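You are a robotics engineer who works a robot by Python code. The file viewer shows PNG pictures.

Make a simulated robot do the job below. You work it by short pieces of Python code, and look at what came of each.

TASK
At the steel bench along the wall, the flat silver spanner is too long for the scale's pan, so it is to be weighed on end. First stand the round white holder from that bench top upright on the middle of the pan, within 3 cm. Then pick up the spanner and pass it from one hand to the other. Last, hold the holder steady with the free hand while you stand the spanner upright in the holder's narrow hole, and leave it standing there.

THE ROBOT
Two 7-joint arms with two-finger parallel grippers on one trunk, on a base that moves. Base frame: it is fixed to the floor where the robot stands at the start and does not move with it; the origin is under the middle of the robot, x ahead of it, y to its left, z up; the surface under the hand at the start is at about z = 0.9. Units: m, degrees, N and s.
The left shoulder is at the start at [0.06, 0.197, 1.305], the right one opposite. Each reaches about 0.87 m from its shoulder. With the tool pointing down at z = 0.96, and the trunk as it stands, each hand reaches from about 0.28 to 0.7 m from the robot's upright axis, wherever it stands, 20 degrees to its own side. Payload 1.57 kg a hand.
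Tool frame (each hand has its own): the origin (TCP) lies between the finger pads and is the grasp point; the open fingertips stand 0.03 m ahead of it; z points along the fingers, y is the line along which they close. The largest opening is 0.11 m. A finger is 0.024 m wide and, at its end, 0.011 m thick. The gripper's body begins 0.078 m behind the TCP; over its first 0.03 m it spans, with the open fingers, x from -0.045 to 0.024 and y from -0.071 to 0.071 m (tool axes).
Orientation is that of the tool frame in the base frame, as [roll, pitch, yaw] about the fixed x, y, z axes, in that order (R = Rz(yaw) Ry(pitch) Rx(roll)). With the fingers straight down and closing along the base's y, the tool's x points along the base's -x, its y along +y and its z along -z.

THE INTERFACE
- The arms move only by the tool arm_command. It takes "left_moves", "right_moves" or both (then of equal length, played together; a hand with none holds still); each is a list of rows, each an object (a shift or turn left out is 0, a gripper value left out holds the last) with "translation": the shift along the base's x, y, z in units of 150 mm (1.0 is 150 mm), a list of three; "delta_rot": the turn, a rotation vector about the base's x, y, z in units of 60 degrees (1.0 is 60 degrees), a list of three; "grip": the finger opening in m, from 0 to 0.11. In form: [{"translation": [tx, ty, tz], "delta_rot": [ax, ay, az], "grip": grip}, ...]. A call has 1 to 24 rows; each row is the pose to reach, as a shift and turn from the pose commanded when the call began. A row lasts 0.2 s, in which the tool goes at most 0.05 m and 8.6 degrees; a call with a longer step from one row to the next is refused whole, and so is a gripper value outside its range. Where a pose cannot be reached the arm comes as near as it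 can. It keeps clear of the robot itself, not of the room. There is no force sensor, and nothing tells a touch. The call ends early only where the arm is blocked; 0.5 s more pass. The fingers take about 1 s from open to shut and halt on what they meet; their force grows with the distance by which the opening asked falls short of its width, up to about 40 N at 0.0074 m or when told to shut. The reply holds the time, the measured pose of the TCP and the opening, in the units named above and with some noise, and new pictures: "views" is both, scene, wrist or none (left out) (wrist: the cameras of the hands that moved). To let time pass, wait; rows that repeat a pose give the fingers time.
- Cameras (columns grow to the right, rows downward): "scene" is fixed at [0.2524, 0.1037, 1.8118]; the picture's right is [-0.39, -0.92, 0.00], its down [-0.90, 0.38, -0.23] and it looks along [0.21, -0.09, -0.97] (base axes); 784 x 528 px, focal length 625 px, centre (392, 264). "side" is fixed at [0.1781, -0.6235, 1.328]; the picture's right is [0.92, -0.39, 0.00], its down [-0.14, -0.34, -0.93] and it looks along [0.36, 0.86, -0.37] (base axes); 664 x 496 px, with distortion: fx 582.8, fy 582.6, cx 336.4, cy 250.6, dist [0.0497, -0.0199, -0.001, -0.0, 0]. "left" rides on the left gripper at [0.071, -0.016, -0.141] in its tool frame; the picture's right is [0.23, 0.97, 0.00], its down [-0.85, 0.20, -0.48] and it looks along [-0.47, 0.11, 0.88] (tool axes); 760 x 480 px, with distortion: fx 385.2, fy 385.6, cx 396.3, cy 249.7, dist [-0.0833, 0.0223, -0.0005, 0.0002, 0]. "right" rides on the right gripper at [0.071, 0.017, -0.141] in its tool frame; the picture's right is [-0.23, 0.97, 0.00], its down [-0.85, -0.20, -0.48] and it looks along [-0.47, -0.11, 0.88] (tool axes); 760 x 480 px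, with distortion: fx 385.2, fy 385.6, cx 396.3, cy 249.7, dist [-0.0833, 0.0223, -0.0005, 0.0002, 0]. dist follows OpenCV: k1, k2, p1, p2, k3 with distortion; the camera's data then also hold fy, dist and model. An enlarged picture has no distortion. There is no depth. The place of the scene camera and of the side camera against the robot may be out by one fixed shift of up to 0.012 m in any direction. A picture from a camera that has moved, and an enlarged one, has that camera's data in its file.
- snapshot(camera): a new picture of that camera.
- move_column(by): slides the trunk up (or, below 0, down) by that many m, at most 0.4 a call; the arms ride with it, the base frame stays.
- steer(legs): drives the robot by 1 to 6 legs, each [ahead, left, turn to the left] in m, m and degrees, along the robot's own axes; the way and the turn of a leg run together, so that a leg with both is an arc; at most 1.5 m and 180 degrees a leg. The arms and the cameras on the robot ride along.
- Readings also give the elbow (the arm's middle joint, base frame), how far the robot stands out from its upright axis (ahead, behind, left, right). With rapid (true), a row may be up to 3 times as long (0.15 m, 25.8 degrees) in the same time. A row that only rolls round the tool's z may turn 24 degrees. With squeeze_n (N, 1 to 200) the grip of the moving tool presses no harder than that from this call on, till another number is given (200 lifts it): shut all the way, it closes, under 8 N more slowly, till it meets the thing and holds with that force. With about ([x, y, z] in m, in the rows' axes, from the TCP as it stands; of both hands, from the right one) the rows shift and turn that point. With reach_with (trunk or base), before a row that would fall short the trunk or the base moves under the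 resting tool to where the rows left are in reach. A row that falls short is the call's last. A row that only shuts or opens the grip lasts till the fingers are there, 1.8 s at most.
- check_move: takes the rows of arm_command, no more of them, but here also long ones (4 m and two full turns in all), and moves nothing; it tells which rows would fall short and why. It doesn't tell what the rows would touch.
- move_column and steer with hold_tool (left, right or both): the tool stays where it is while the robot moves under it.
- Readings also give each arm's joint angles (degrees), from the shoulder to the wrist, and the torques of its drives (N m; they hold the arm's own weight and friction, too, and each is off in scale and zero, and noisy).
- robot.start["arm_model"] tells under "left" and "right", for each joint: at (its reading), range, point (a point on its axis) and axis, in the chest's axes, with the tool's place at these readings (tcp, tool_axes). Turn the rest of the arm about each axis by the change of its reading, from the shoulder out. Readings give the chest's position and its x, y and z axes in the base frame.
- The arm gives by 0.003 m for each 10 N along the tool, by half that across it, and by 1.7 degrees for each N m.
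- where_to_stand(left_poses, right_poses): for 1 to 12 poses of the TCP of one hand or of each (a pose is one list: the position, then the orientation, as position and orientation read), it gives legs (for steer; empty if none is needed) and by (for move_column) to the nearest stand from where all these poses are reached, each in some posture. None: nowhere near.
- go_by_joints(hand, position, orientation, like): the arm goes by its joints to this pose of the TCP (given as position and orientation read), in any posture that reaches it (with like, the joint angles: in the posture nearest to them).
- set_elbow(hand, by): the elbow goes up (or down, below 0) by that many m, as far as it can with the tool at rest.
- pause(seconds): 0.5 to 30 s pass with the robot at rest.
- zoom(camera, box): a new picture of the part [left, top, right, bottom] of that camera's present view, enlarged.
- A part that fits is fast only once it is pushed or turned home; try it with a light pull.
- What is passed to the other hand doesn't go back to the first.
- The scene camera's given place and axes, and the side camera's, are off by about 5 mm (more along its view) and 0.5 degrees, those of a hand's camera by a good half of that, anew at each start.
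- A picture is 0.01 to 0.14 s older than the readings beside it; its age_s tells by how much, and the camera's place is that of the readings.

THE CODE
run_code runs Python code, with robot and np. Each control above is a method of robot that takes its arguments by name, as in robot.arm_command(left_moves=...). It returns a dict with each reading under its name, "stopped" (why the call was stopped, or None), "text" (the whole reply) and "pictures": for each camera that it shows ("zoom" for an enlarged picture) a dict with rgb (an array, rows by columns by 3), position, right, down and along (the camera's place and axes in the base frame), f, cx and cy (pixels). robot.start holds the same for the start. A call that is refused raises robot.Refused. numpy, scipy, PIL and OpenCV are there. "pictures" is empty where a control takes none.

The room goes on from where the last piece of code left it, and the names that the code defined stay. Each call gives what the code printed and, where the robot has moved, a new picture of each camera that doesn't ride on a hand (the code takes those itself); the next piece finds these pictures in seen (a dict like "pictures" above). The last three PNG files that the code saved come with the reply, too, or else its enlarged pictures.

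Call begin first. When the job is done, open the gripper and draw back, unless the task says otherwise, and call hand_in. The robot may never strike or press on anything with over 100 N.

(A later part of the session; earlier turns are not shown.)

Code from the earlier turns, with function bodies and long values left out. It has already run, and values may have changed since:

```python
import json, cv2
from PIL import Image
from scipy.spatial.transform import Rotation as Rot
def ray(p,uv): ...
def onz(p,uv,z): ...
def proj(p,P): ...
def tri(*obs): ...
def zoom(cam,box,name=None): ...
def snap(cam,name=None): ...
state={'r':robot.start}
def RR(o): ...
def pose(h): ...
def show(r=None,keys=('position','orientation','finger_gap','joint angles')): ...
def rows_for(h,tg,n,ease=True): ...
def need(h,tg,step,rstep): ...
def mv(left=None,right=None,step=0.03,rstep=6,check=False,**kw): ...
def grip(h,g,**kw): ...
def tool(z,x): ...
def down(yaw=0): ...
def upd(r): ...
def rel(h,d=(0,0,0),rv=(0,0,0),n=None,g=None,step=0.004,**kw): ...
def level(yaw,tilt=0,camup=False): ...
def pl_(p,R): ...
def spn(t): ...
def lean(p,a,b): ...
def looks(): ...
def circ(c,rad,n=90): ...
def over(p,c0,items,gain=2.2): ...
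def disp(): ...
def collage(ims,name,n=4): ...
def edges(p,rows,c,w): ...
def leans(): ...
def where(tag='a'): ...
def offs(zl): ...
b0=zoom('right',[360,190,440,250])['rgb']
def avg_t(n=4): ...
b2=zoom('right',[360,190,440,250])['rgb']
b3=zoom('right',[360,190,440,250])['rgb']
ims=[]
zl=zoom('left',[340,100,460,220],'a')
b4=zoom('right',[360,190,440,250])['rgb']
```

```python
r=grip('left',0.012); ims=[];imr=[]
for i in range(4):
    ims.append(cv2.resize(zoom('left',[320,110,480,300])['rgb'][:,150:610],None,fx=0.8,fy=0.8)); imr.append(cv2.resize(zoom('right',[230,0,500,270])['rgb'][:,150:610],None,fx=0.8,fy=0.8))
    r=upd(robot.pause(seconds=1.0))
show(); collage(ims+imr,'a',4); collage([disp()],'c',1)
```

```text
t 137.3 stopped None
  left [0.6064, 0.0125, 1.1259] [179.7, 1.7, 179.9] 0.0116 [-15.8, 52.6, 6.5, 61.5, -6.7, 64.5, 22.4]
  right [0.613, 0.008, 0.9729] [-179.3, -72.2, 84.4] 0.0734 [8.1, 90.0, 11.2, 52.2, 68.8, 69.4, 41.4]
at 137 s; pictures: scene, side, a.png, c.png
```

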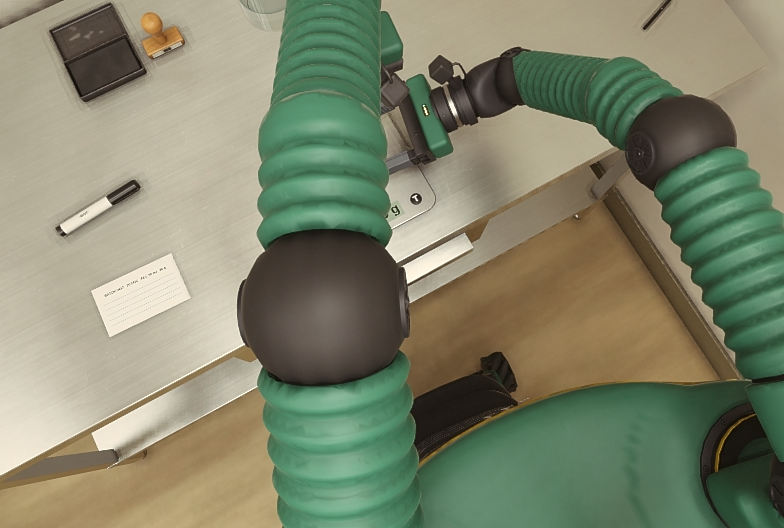

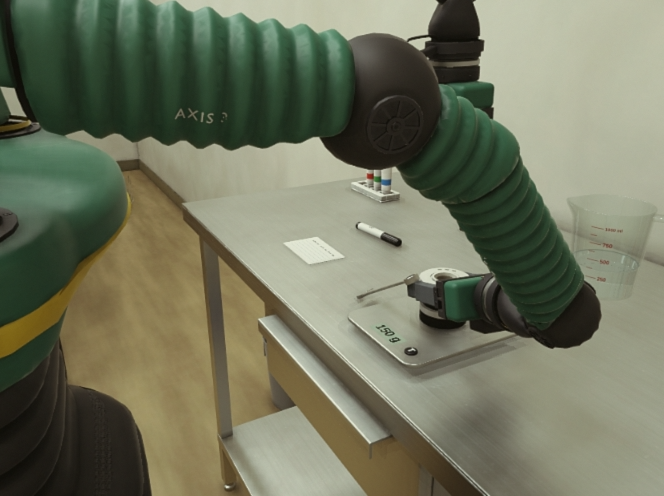

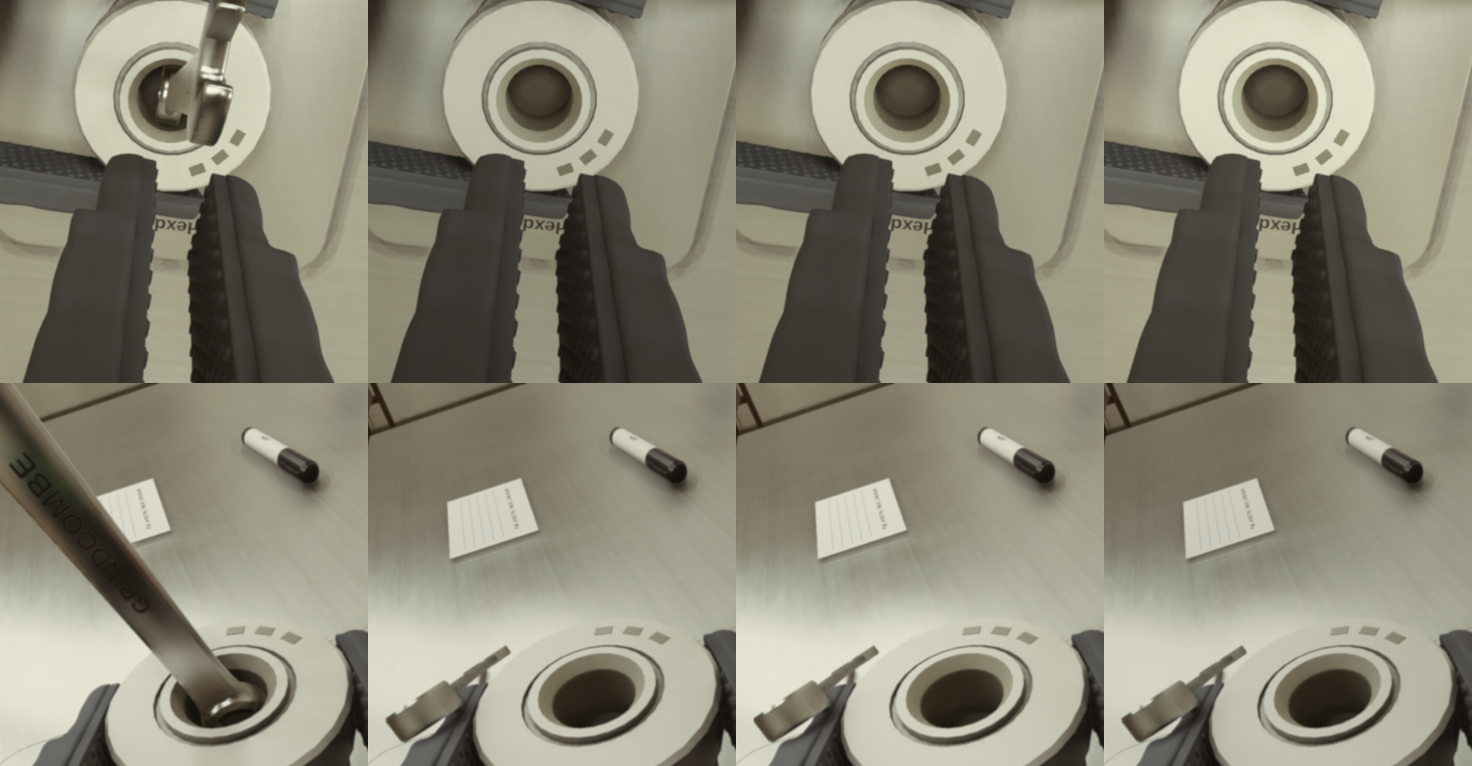

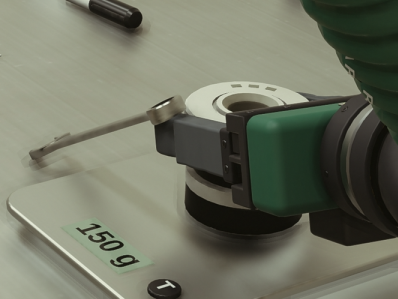

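```python
F_ims,F_imr=ims,imr
r=mv(left=([0.58,0.09,1.13],down(0),0.05),step=0.02,squeeze_n=200); show()
pl=snap('left','a'); zs=zoom('side',[335,245,455,335],'b'); pr=snap('right','c')
```

```text
t 139.3 stopped None
  left [0.5808, 0.0892, 1.1309] [-179.9, 0.2, 180.0] 0.0504 [-7.5, 44.1, 6.7, 76.5, -5.4, 59.3, 15.0]
  right [0.6129, 0.0083, 0.9729] [-179.2, -72.2, 84.4] 0.0734 [8.1, 90.1, 11.2, 52.2, 68.8, 69.4, 41.5]
at 139 s; pictures: scene, side, a.png, b.png, c.png
```

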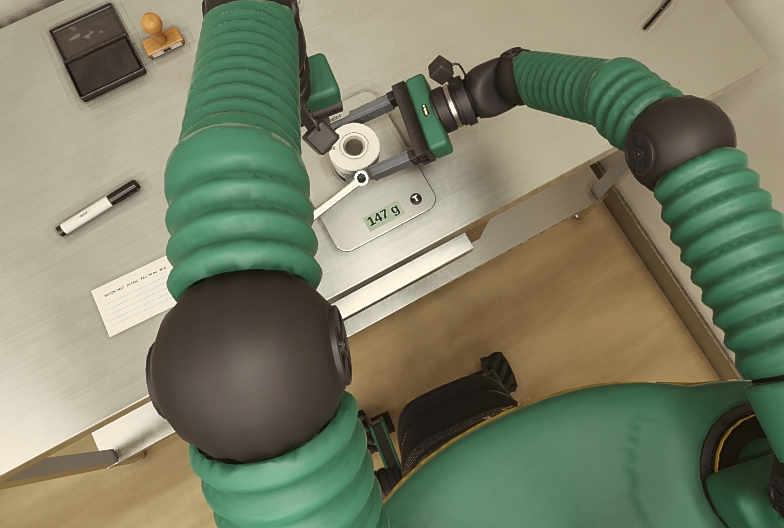

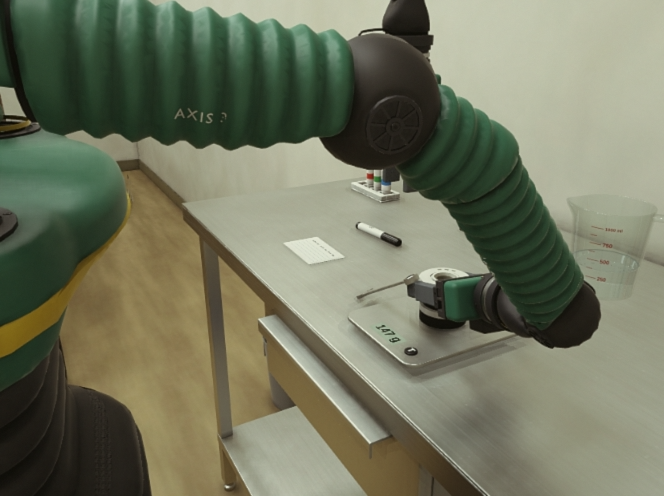

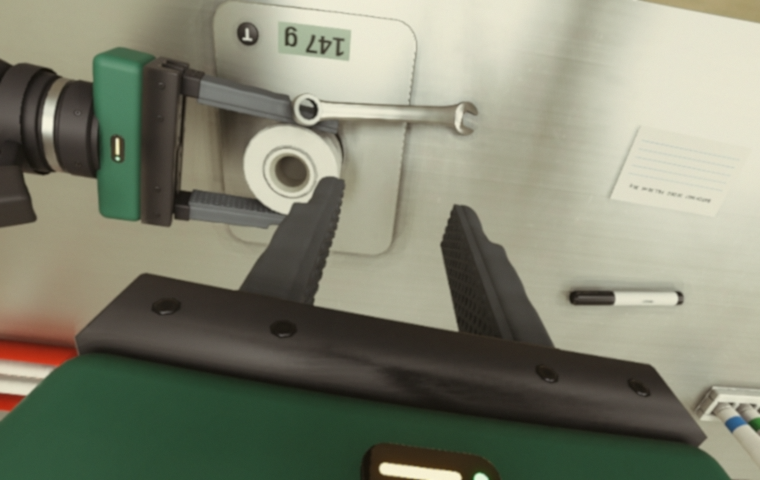

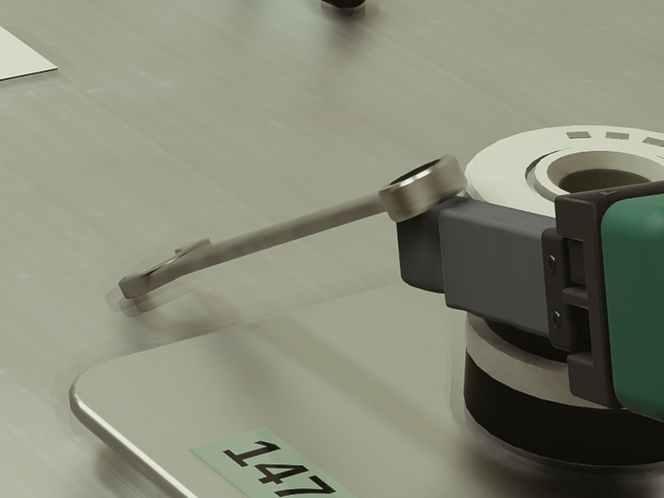

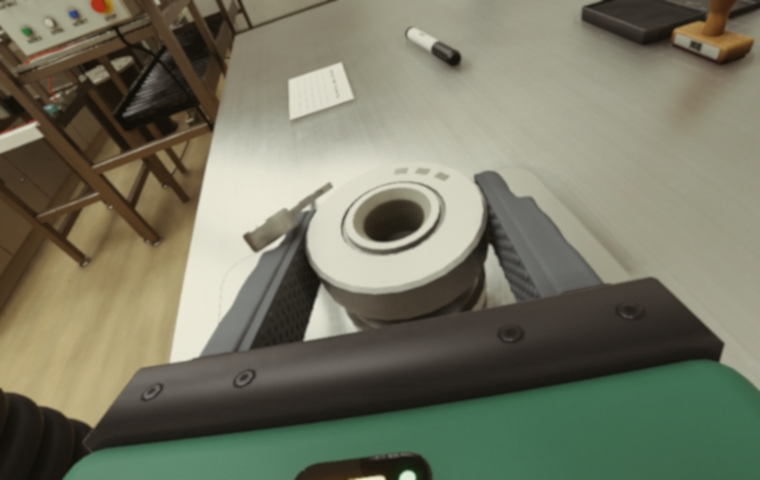

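```python
zl=zoom('left',[280,70,490,160],'a'); 
zr=zoom('right',[230,0,500,270])
n=lean(zr,(150+200/0.8,300/0.8),(150+20/0.8,55/0.8)); print('frame0 right lean',n,np.degrees(np.arcsin(n[2])))
zz=zoom('left',[320,110,480,300]); pL,RL=pose('left')
o,d=ray(zz,(150+213/0.8,70/0.8)); o=RL.inv().apply(o-pL); d=RL.inv().apply(d); P=o+d*(0.005-o[2])/d[2]; print('frame0 jaw in tool',P,np.degrees(np.arcsin(P[:2]/0.149)))
Image.fromarray(cv2.resize(np.hstack([F_ims[0],F_imr[0]]),None,fx=2,fy=2,interpolation=cv2.INTER_CUBIC)).save('b.png')
zsc=zoom('scene',[300,150,400,230],'c')
```

```text
frame0 right lean [0.933  0.2763 0.2306] 13.33426815926506
frame0 jaw in tool [ 0.041  -0.0015  0.005 ] [15.9635 -0.5704]
at 139 s; pictures: a.png, b.png, c.png
```

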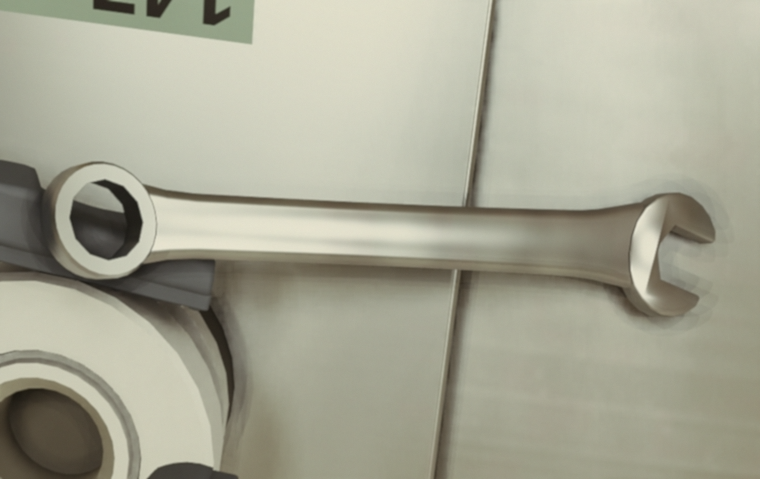

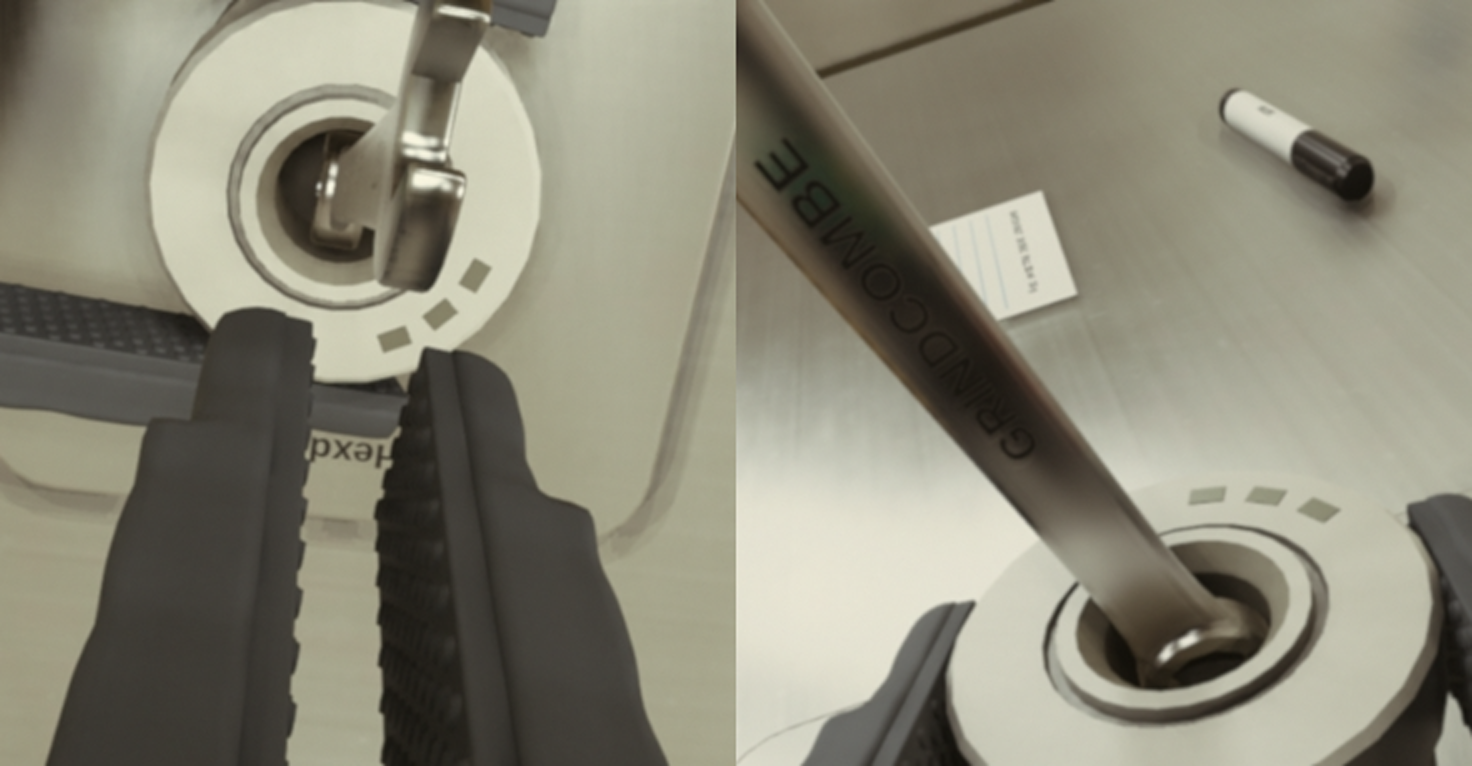

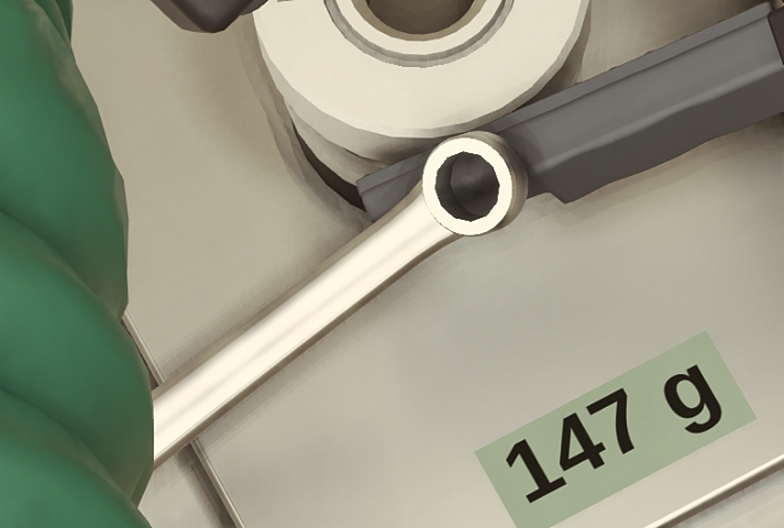

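```python
Rg,e=tri((zl,(105,220)),(zs,(413,172)),(zsc,(468,186))); print('ring top face',Rg,e)
Jw,e=tri((zl,(671,255)),(zs,(165,262))); print('jaw',Jw,e,np.linalg.norm(Jw-Rg))
# axis from the shank's centre line in the left and side pictures
na=lean(zl,(200,227),(580,243)); nb=lean(zs,(370,208),(215,254)); nc=lean(zsc,(400,245),(175,415))
u=np.cross(na,nb); u*=np.sign(u[2])/np.linalg.norm(u); print('u',u,np.degrees(np.arcsin(u[2])),u@nc)
# ring top-face ellipse -> roll
for nm,pp,pts in (('left',zl,[(105,164),(157,222),(104,279),(55,218)]),('scene',zsc,[(468,137),(513,186),(468,235),(423,186)])):
    print(nm,[onz(pp,p,Rg[2]) for p in pts])
print('tips',tri((zl,(714,241)),(zs,(124,285))),tri((zl,(697,297)),(zs,(207,241))))
```

```text
ring top face [0.562  0.0209 0.9918] [0.0013, 0.0012, 0.002]
jaw [0.5538 0.1486 0.9105] [0.0001, 0.0001] 0.15157535512961676
u [ 0.078  -0.8525  0.5169] 31.121968962818475 0.009173667209401798
left [array([0.552 , 0.021 , 0.9918]), array([0.5603, 0.0321, 0.9918]), array([0.5733, 0.0233, 0.9918]), array([0.564 , 0.0127, 0.9918])]
scene [array([0.5732, 0.0149, 0.9918]), array([0.5593, 0.0103, 0.9918]), array([0.5528, 0.0232, 0.9918]), array([0.5667, 0.0278, 0.9918])]
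tips (array([0.5483, 0.1616, 0.898 ]), [0.0015, 0.0015]) (array([0.5662, 0.1561, 0.9117]), [0.0044, 0.0044])
at 139 s; pictures: none, as the robot has not moved
```

```python
zr=zoom('right',[235,170,345,260],'a')
# fit the ring's top face (outer radius 10.4 mm) in three views for the roll about u
from scipy.optimize import least_squares
def basis(roll):
    w=np.cross(u,[0,0,1]); w/=np.linalg.norm(w); nn=np.cross(w,u); R=Rot.from_rotvec(u*np.radians(roll)); return R.apply(w),R.apply(nn)
def draw(p,roll,c):
    w,nn=basis(roll); a=np.linspace(0,2*np.pi,40); im=p['rgb'].copy()
    for cc,rad in ((c,0.0106),(c-0.009*nn,0.0106),(c-0.0015*nn-0.1485*u,0.0152)):
        for x,y in proj(p,cc+rad*(np.outer(np.cos(a),u)+np.outer(np.sin(a),w))): cv2.circle(im,(int(x),int(y)),1,(255,0,0),-1)
    return im
print(basis(0)); Image.fromarray(np.hstack([draw(zr,0,Rg),draw(zl,0,Rg)])).save('b.png'); Image.fromarray(draw(zs,0,Rg)).save('c.png')
```

```text
(array([-0.9958, -0.0911,  0.    ]), array([-0.0471,  0.5147,  0.8561]))
at 139 s; pictures: a.png, b.png, c.png
```

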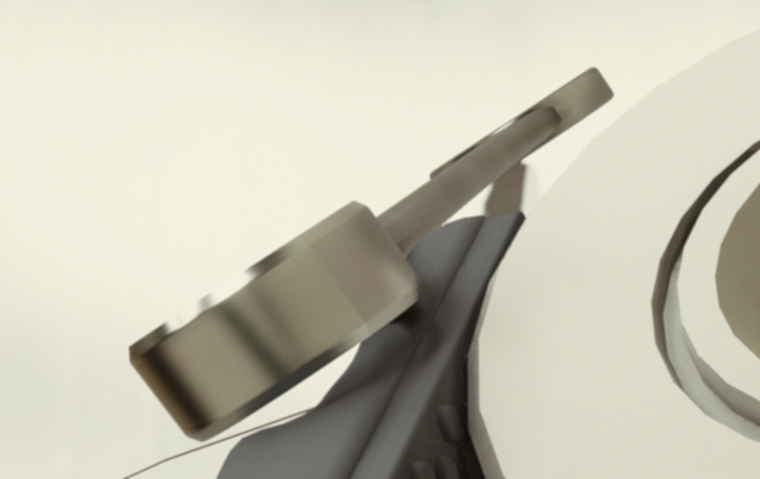

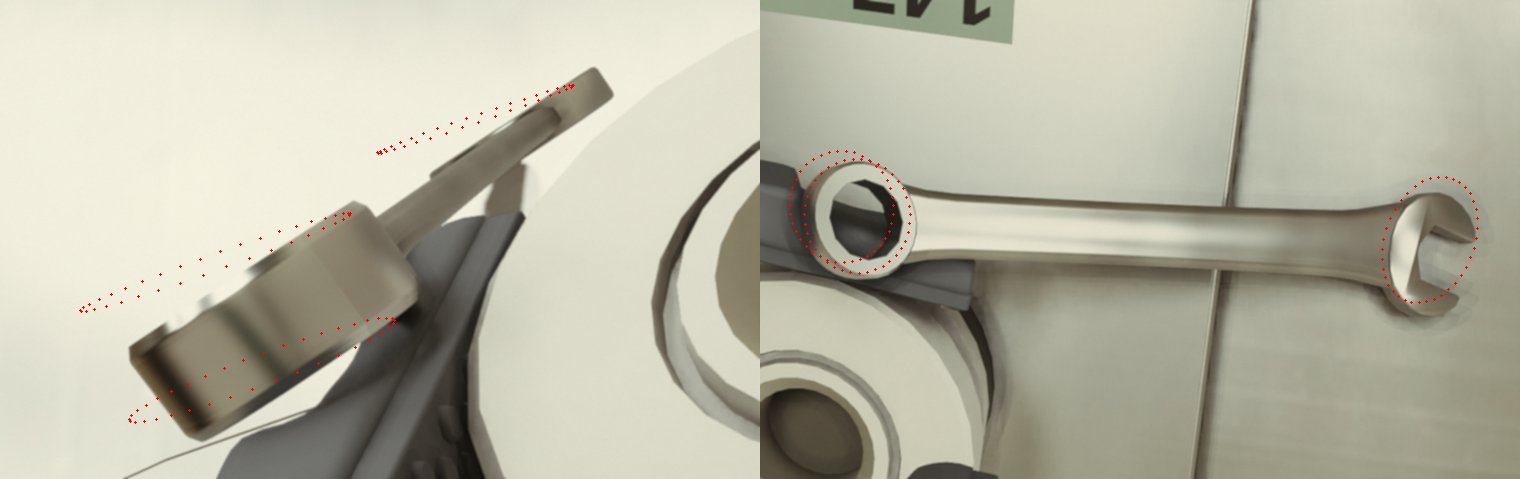

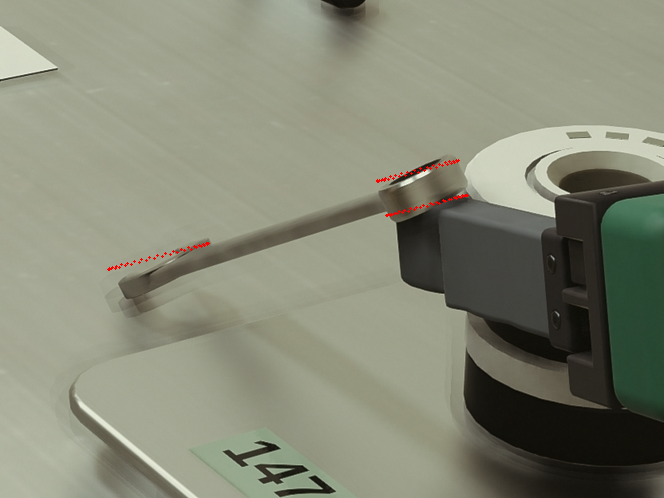

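```python
nn=lean(zr,(165,393),(600,82)); nn*=np.sign(nn[2]); n_b=lean(zr,(165,393),(388,252)); n_b*=np.sign(n_b[2]); print(nn,nn@u,n_b,n_b@u)
nn=n_b-u*(n_b@u); nn/=np.linalg.norm(nn)
Rc=Rg-0.0045*nn; Jc=Jw-0.003*nn; u2=(Rc-Jc)/np.linalg.norm(Rc-Jc); print(u2,u)
u=(u+u2)/np.linalg.norm(u+u2); nn-=u*(nn@u); nn/=np.linalg.norm(nn)
beta=np.radians(12); s=0.097; G=Rc-s*u
zt=-nn*np.cos(beta)+u*np.sin(beta); xt=u*np.cos(beta)+nn*np.sin(beta); Rp=tool(zt,xt); Pp=G-0.021*zt
print('G',G,'zt',zt,'y',Rp.apply([0,1,0]))
pts=np.array([Pp+Rp.apply([a,b,c]) for a in np.linspace(-0.012,0.012,9) for b in (-0.026,-0.015,0.015,0.026) for c in (0.03,0.025,0.02)])
yedge=0.0865+(pts[:,0]-0.5068)*0.109+0.001
dist=np.hypot(np.maximum(pts[:,1]-yedge,0),np.maximum(pts[:,2]-0.92,0)); print('clear scale',dist.min(),'bench',pts[:,2].min()-0.9)
mv(left=(Pp-0.05*zt,Rp,None),check=True)
```

```text
[-0.3254  0.4784  0.8156] -0.011647508001501836 [-0.2749  0.5069  0.817 ] -0.031276884016928255
[ 0.0563 -0.8473  0.5281] [ 0.078  -0.8525  0.5169]
G [0.5567 0.1012 0.9373] zt [ 0.2812 -0.6541 -0.7022] y [-0.9596 -0.1984 -0.1995]
clear scale 0.00420928290109509 bench 0.017637958292845313
every row is in reach
at 139 s; pictures: scene, side
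```

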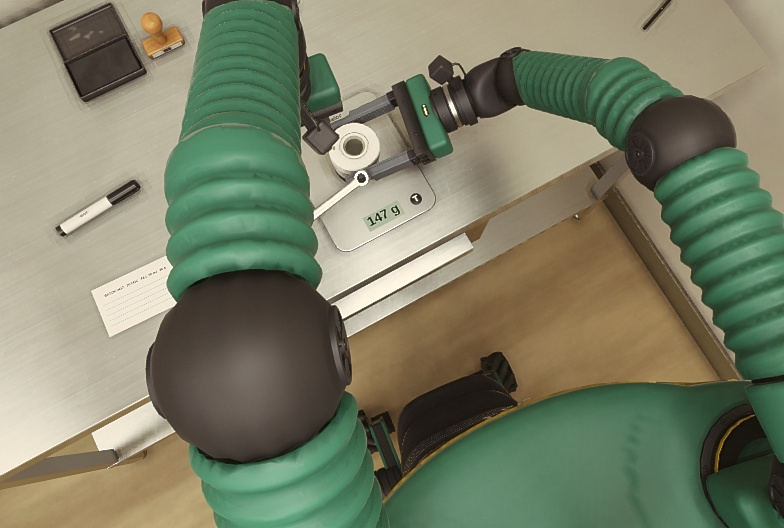

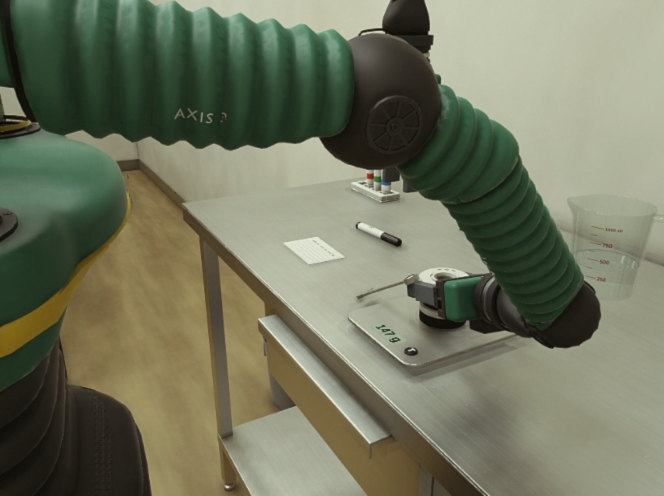

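```python
r=mv(left=([0.53,0.17,1.08],Rp,0.03),step=0.02,rstep=5); show(); print(r['left_elbow'])
r=mv(left=(Pp-0.04*zt,Rp,0.03),step=0.012); show()
pl=snap('left','a'); zl2=zoom('left',[290,20,500,300],'b'); zs=zoom('side',[305,215,455,335],'c')
print(proj(zl2,[Rc+0.0045*nn,G,Jc]))
```

```text
t 144.5 stopped None
  left [0.5287, 0.1697, 1.0817] [-164.4, -43.0, -89.5] 0.0292 [33.7, 44.9, 19.2, 107.9, 54.5, 40.4, 30.3]
  right [0.613, 0.0088, 0.9724] [-179.4, -72.1, 84.3] 0.0734 [8.1, 90.3, 11.2, 51.9, 68.8, 69.4, 41.6]
[0.2695, 0.3199, 1.5021]
t 146.7 stopped None
  left [0.5415, 0.1416, 0.9804] [-164.0, -43.4, -89.5] 0.0292 [32.5, 62.7, 22.5, 101.2, 59.4, 30.3, 19.7]
  right [0.6131, 0.0088, 0.9725] [-179.4, -72.1, 84.3] 0.0734 [8.1, 90.2, 11.2, 52.0, 68.8, 69.4, 41.5]
[[460.4947 -43.9736]
 [382.3309 293.8293]
 [343.8895 444.3744]]
at 147 s; pictures: scene, side, a.png, b.png, c.png
```

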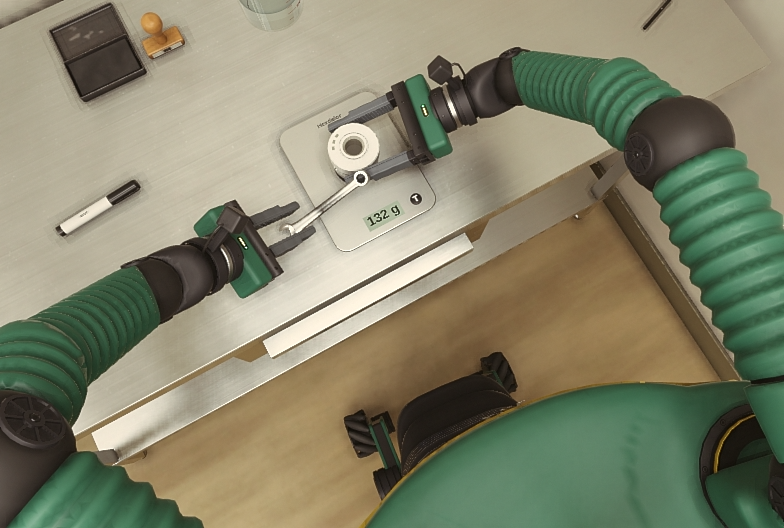

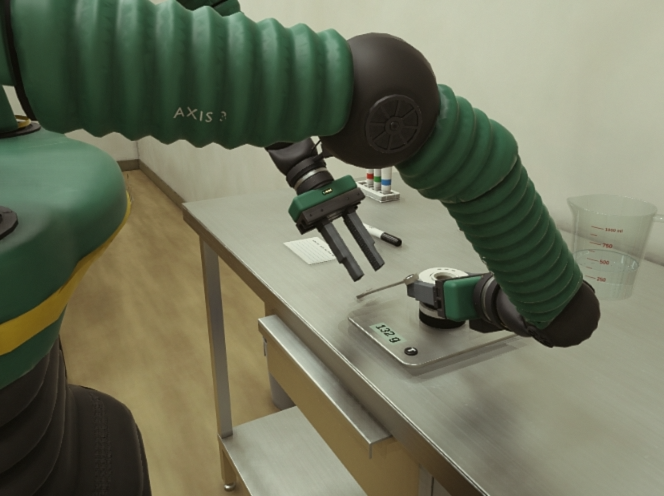

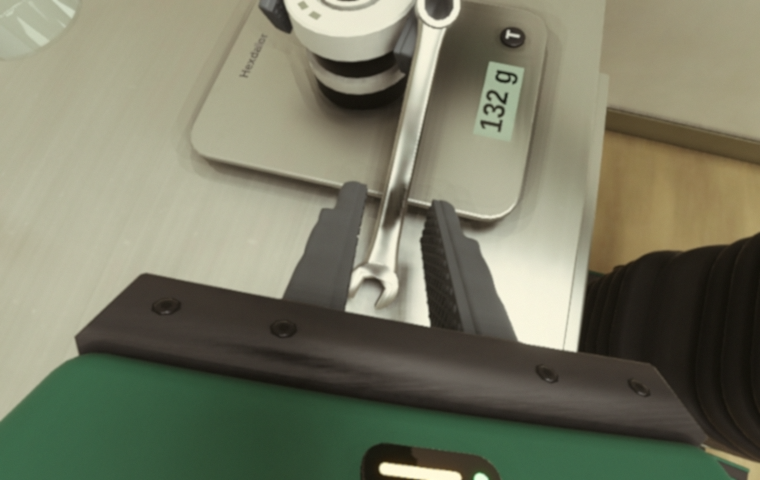

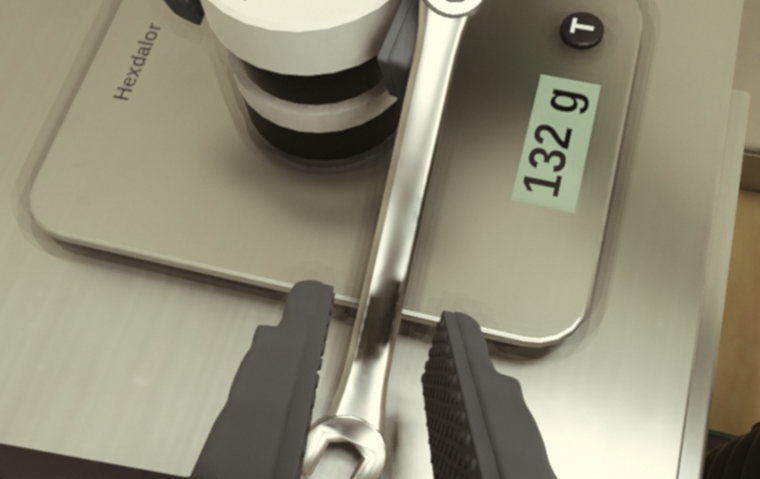

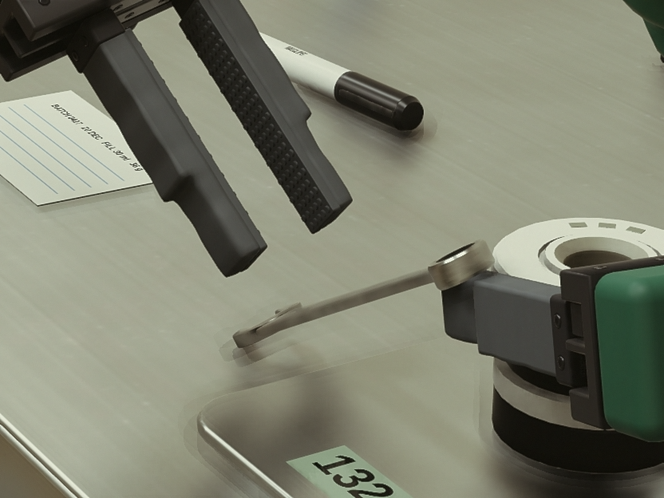

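```python
r=mv(left=(Pp-0.002*zt,Rp,0.03),step=0.005); show(); print(Pp, r['left_joint torques'])
zl2=zoom('left',[290,20,500,300],'b'); zs=zoom('side',[335,245,455,335],'c'); zsc=zoom('scene',[270,160,390,250],'a')
pL,RL=pose('left'); print('G in tool',RL.inv().apply(G-pL),proj(zl2,[G,pL+RL.apply([0,0,0.021])]))
```

```text
t 148.6 stopped None
  left [0.5495, 0.1158, 0.9514] [-164.2, -43.4, -88.8] 0.0292 [30.5, 68.2, 24.6, 98.2, 61.5, 26.3, 17.8]
  right [0.6131, 0.0088, 0.9724] [-179.4, -72.1, 84.3] 0.0734 [8.1, 90.2, 11.2, 52.0, 68.8, 69.4, 41.5]
[0.5508 0.1149 0.9521] [0.88, -14.93, 4.42, -3.15, 0.38, 0.81, -0.01]
G in tool [ 0.0011 -0.0011  0.0215] [[376.4634 335.9749]
 [379.3565 340.9418]]
at 149 s; pictures: scene, side, b.png, c.png, a.png
```

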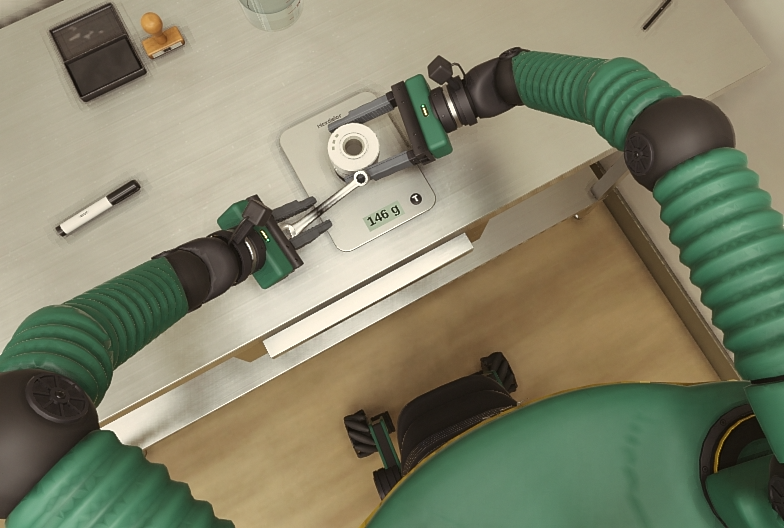

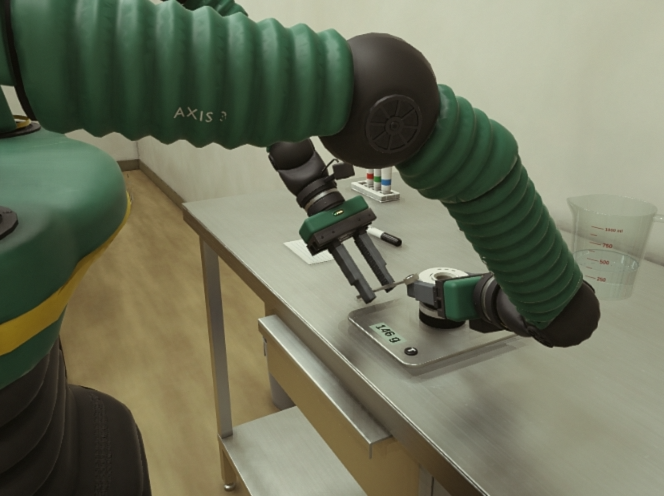

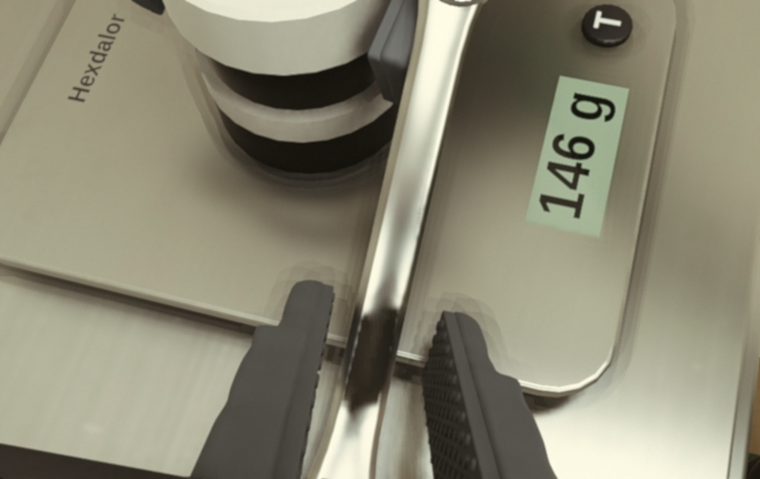

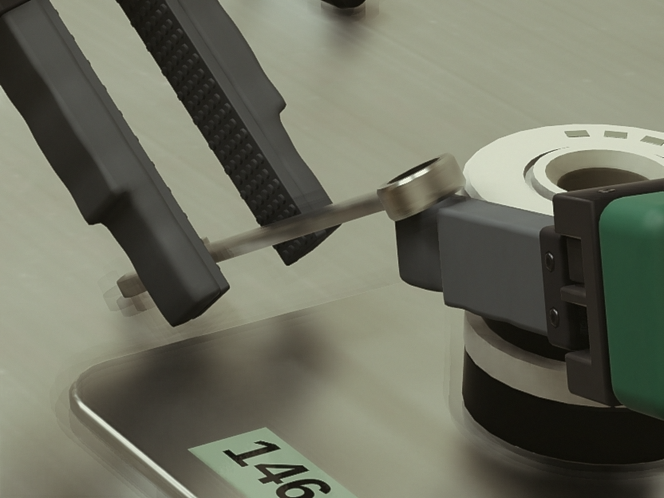

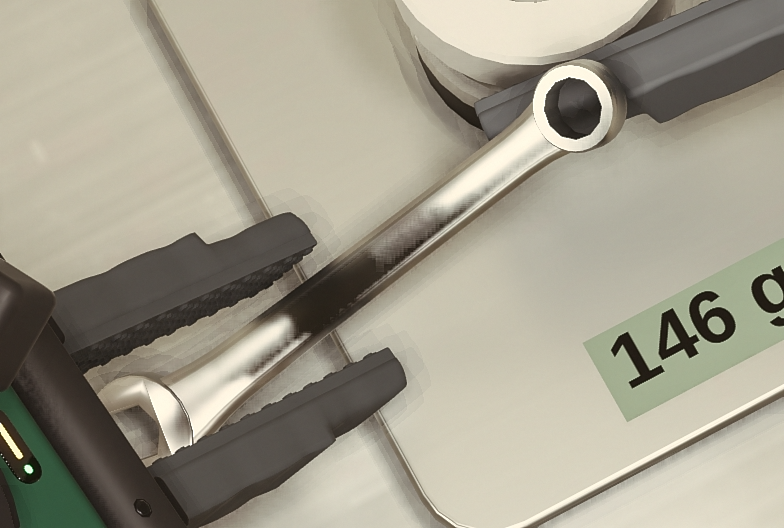

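```python
r=grip('left',0.02); r=grip('left',0.0,squeeze_n=200); r=upd(robot.pause(seconds=0.5)); show()
pl0=snap('left','a')
r=rel('left',(-0.003,0.006,0.02),step=0.004); r=upd(robot.pause(seconds=0.5)); show()
pl=snap('left','b'); zs=zoom('side',[325,225,465,335],'c')
```

```text
t 150.3 stopped None
  left [0.5493, 0.1158, 0.9517] [-164.2, -43.2, -88.7] 0.0134 [30.3, 68.0, 24.5, 98.4, 61.5, 26.1, 17.9]
  right [0.6131, 0.0088, 0.9725] [-179.3, -72.1, 84.3] 0.0734 [8.1, 90.2, 11.2, 52.0, 68.8, 69.4, 41.5]
t 152.3 stopped None
  left [0.5455, 0.123, 0.9722] [-164.2, -43.2, -88.7] 0.0134 [31.0, 64.4, 24.1, 100.7, 60.9, 27.4, 19.5]
  right [0.6131, 0.0088, 0.9725] [-179.3, -72.0, 84.2] 0.0734 [8.1, 90.2, 11.2, 52.0, 68.8, 69.4, 41.5]
at 152 s; pictures: scene, side, a.png, b.png, c.png
```

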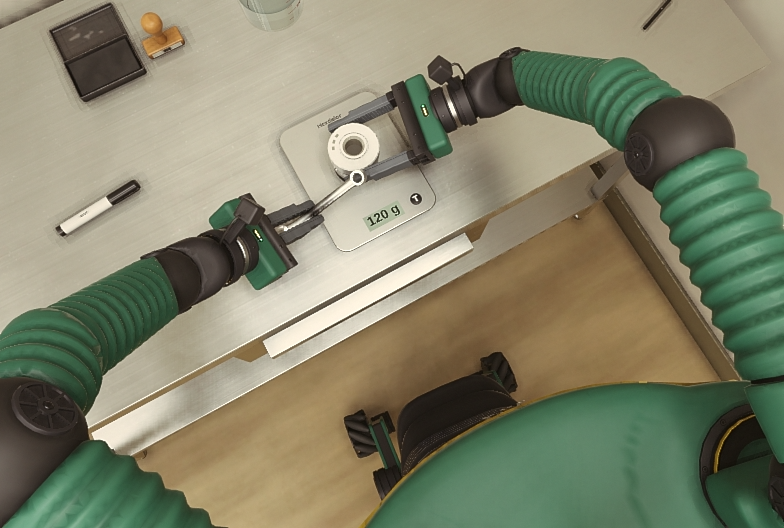

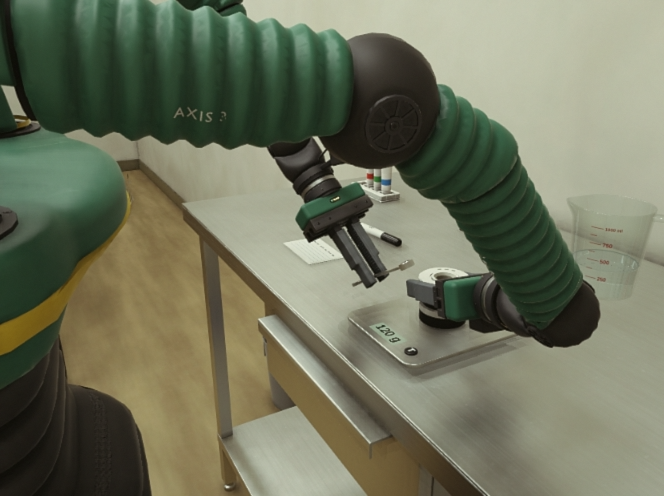

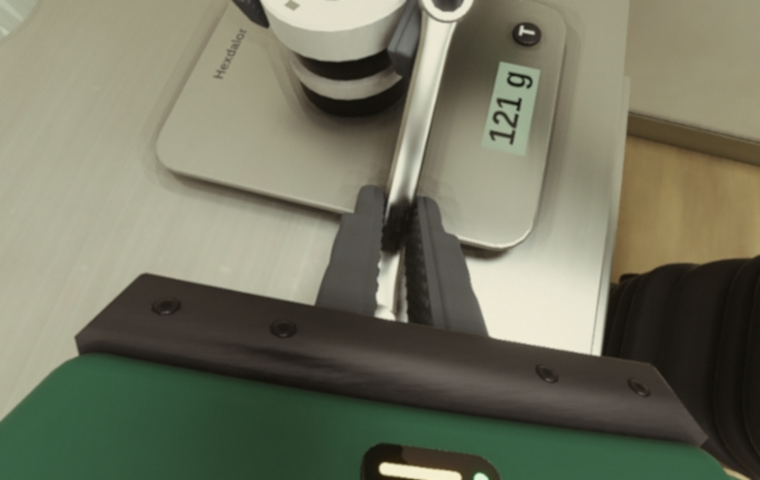

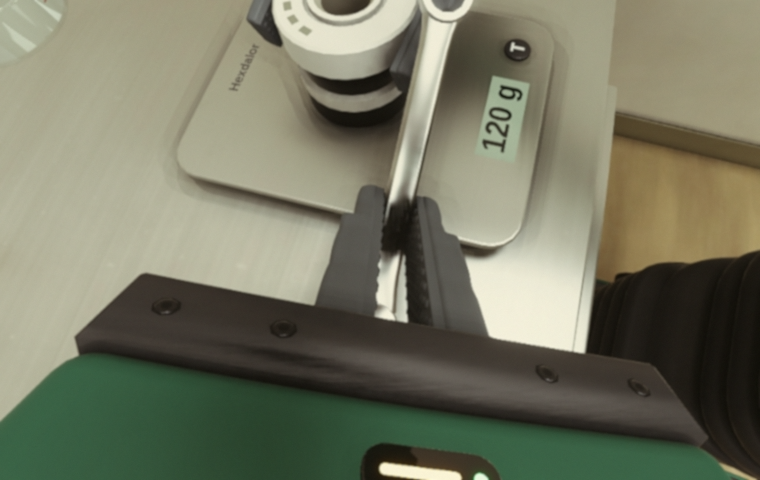

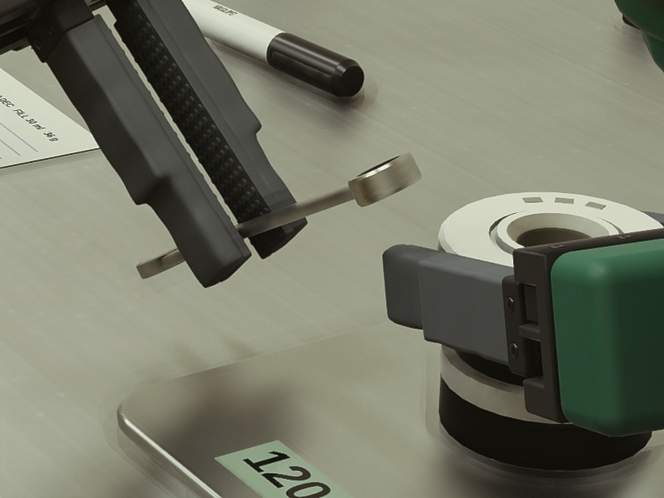

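```python
pw=np.array([0.57,0.17,1.09]); Ru_=level(-85,20,True); Rdn=level(-90,12,False)
r=mv(left=([0.55,0.16,1.03],None,None),step=0.01); print(r['left_finger_gap'])
mv(left=(pw,Ru_,None),check=True)
r=mv(left=(pw,Ru_,None),step=0.01,rstep=3); show(); print([l for l in r['text'].split('\n') if 'allow' in l], r['left_elbow'])
```

```text
0.0134
every row is in reach
t 156.5 stopped None
  left [0.5718, 0.1694, 1.0912] [-179.0, -69.9, -85.7] 0.0134 [34.0, 69.1, 19.6, 73.1, 48.2, 75.4, 43.7]
  right [0.6132, 0.009, 0.9725] [-179.4, -72.2, 84.4] 0.0734 [8.1, 90.2, 11.2, 52.1, 68.8, 69.4, 41.5]
["left joints allow a turn about the tool's z of: [270.0, -130.0]"] [0.3166, 0.3548, 1.3859]
at 157 s; pictures: scene, side
```

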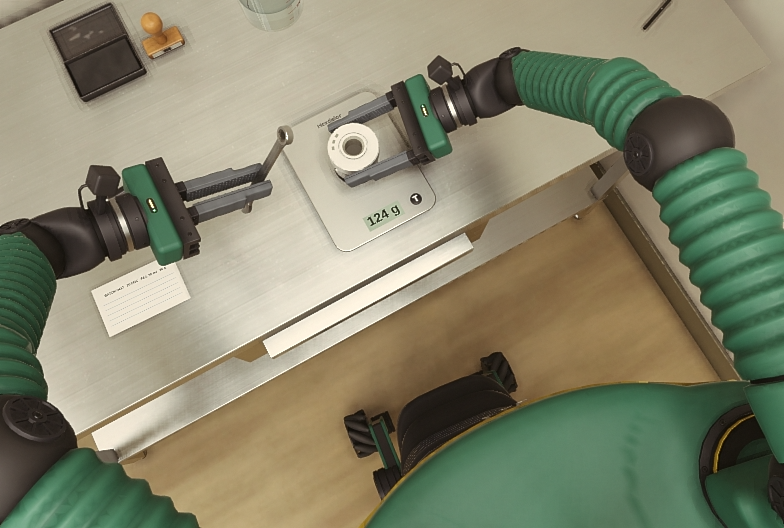

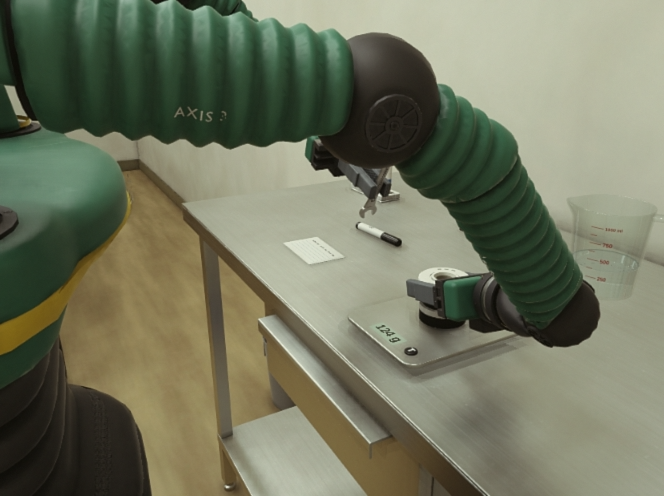

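```python
for a in (60,120,180):
    if state['r']['left_finger_gap']<0.011: print('LOST');break
    r=mv(left=(pw,Ru_*Rot.from_euler('z',a,degrees=True),None),rstep=4); print(a,r['left_finger_gap'],r['left_joint angles'],r['left_elbow'])
    if r['stopped']: break
ringL=np.array([0.001,0,0.0215])+0.097*np.array([np.cos(beta),0,np.sin(beta)])
Hh=np.array([0.6135,0.012,0.9852])
Pi=Hh+[0,0,0.030]-Rdn.apply(ringL); print(Pi)
mv(left=(Pi,Rdn,None),check=True); mv(left=(Pi-[0,0,0.045],Rdn,None),check=True)
pl=snap('left','a')
```

```text
60 0.0134 [40.1, 72.0, 30.0, 73.0, 38.2, 71.8, -11.5] [0.3045, 0.3824, 1.3713]
120 0.0134 [46.2, 76.1, 41.6, 73.0, 26.3, 67.3, -64.7] [0.2889, 0.4034, 1.3536]
180 0.0134 [51.2, 82.1, 52.8, 72.5, 12.6, 65.2, -117.4] [0.278, 0.4215, 1.3271]
[0.6135 0.0328 1.1176]
every row is in reach
every row is in reach
at 168 s; pictures: scene, side, a.png
```

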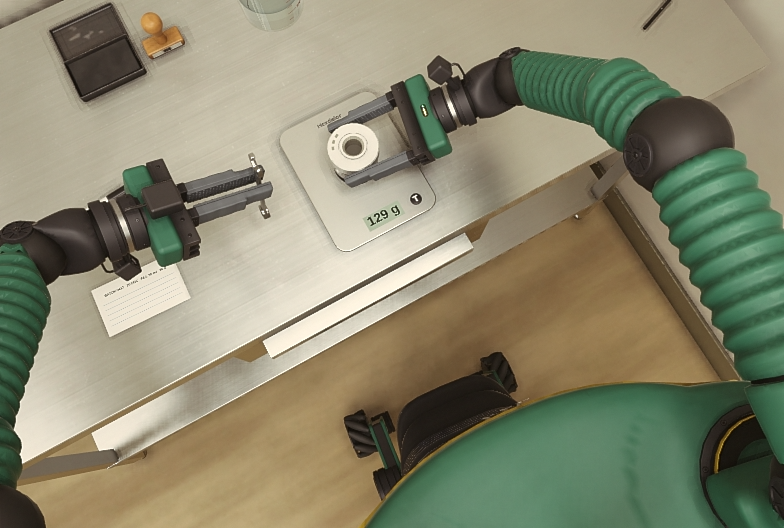

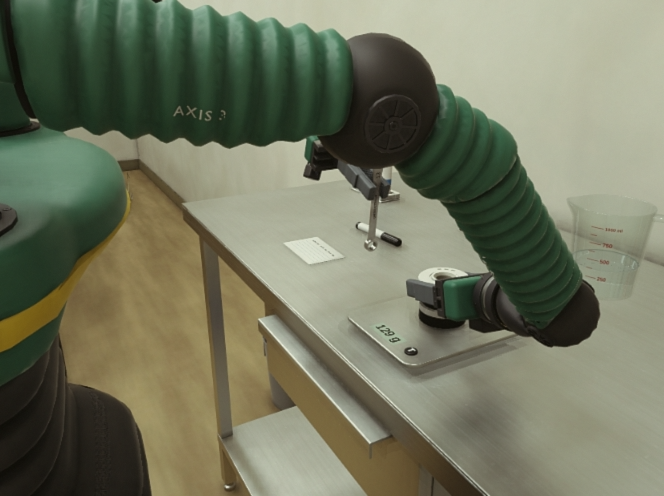

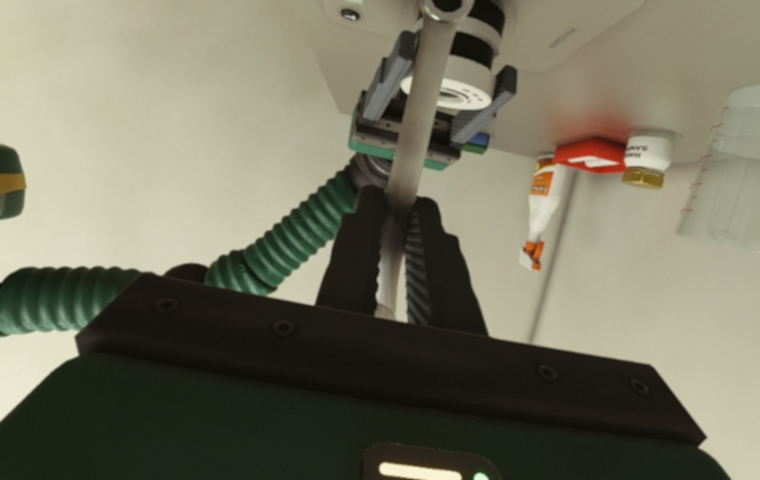

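```python
def top(): return zoom('scene',[318,112,392,186])
A0=top(); d0=disp()
r=grip('right',0.0,squeeze_n=2); r=upd(robot.pause(seconds=0.5)); A1=top(); d1=disp()
r=grip('right',0.080); r=upd(robot.pause(seconds=1)); A2=top(); d2=disp(); show()
def shift(a,b,box=(270,140,520,390)):
    x0,y0,x1,y1=box
    A=a['rgb'][y0:y1,x0:x1].mean(2).astype(np.float32);B=b['rgb'][y0:y1,x0:x1].mean(2).astype(np.float32)
    W=np.eye(2,3,dtype=np.float32); _,W=cv2.findTransformECC(A,B,W,cv2.MOTION_TRANSLATION,(3,200,1e-6),None,5); return W[:,2]*0.91/a['f']*1000
print('mm',shift(A0,A1),shift(A1,A2))
collage([A0['rgb'][:,130:650],A1['rgb'][:,130:650],A2['rgb'][:,130:650]],'a',3); collage([d0,d1,d2],'b',3); pr=snap('right','c')
```

```text
t 170.9 stopped None
  left [0.57, 0.1691, 1.0881] [179.7, 70.2, 94.7] 0.0134 [51.2, 82.1, 52.8, 72.5, 12.6, 65.2, -117.3]
  right [0.6137, 0.009, 0.9729] [-179.5, -72.0, 84.6] 0.0805 [8.1, 90.8, 11.1, 51.1, 68.6, 69.6, 41.8]
mm [ 0.714  -1.0125] [0.0777 0.0597]
at 171 s; pictures: scene, side, a.png, b.png, c.png
```

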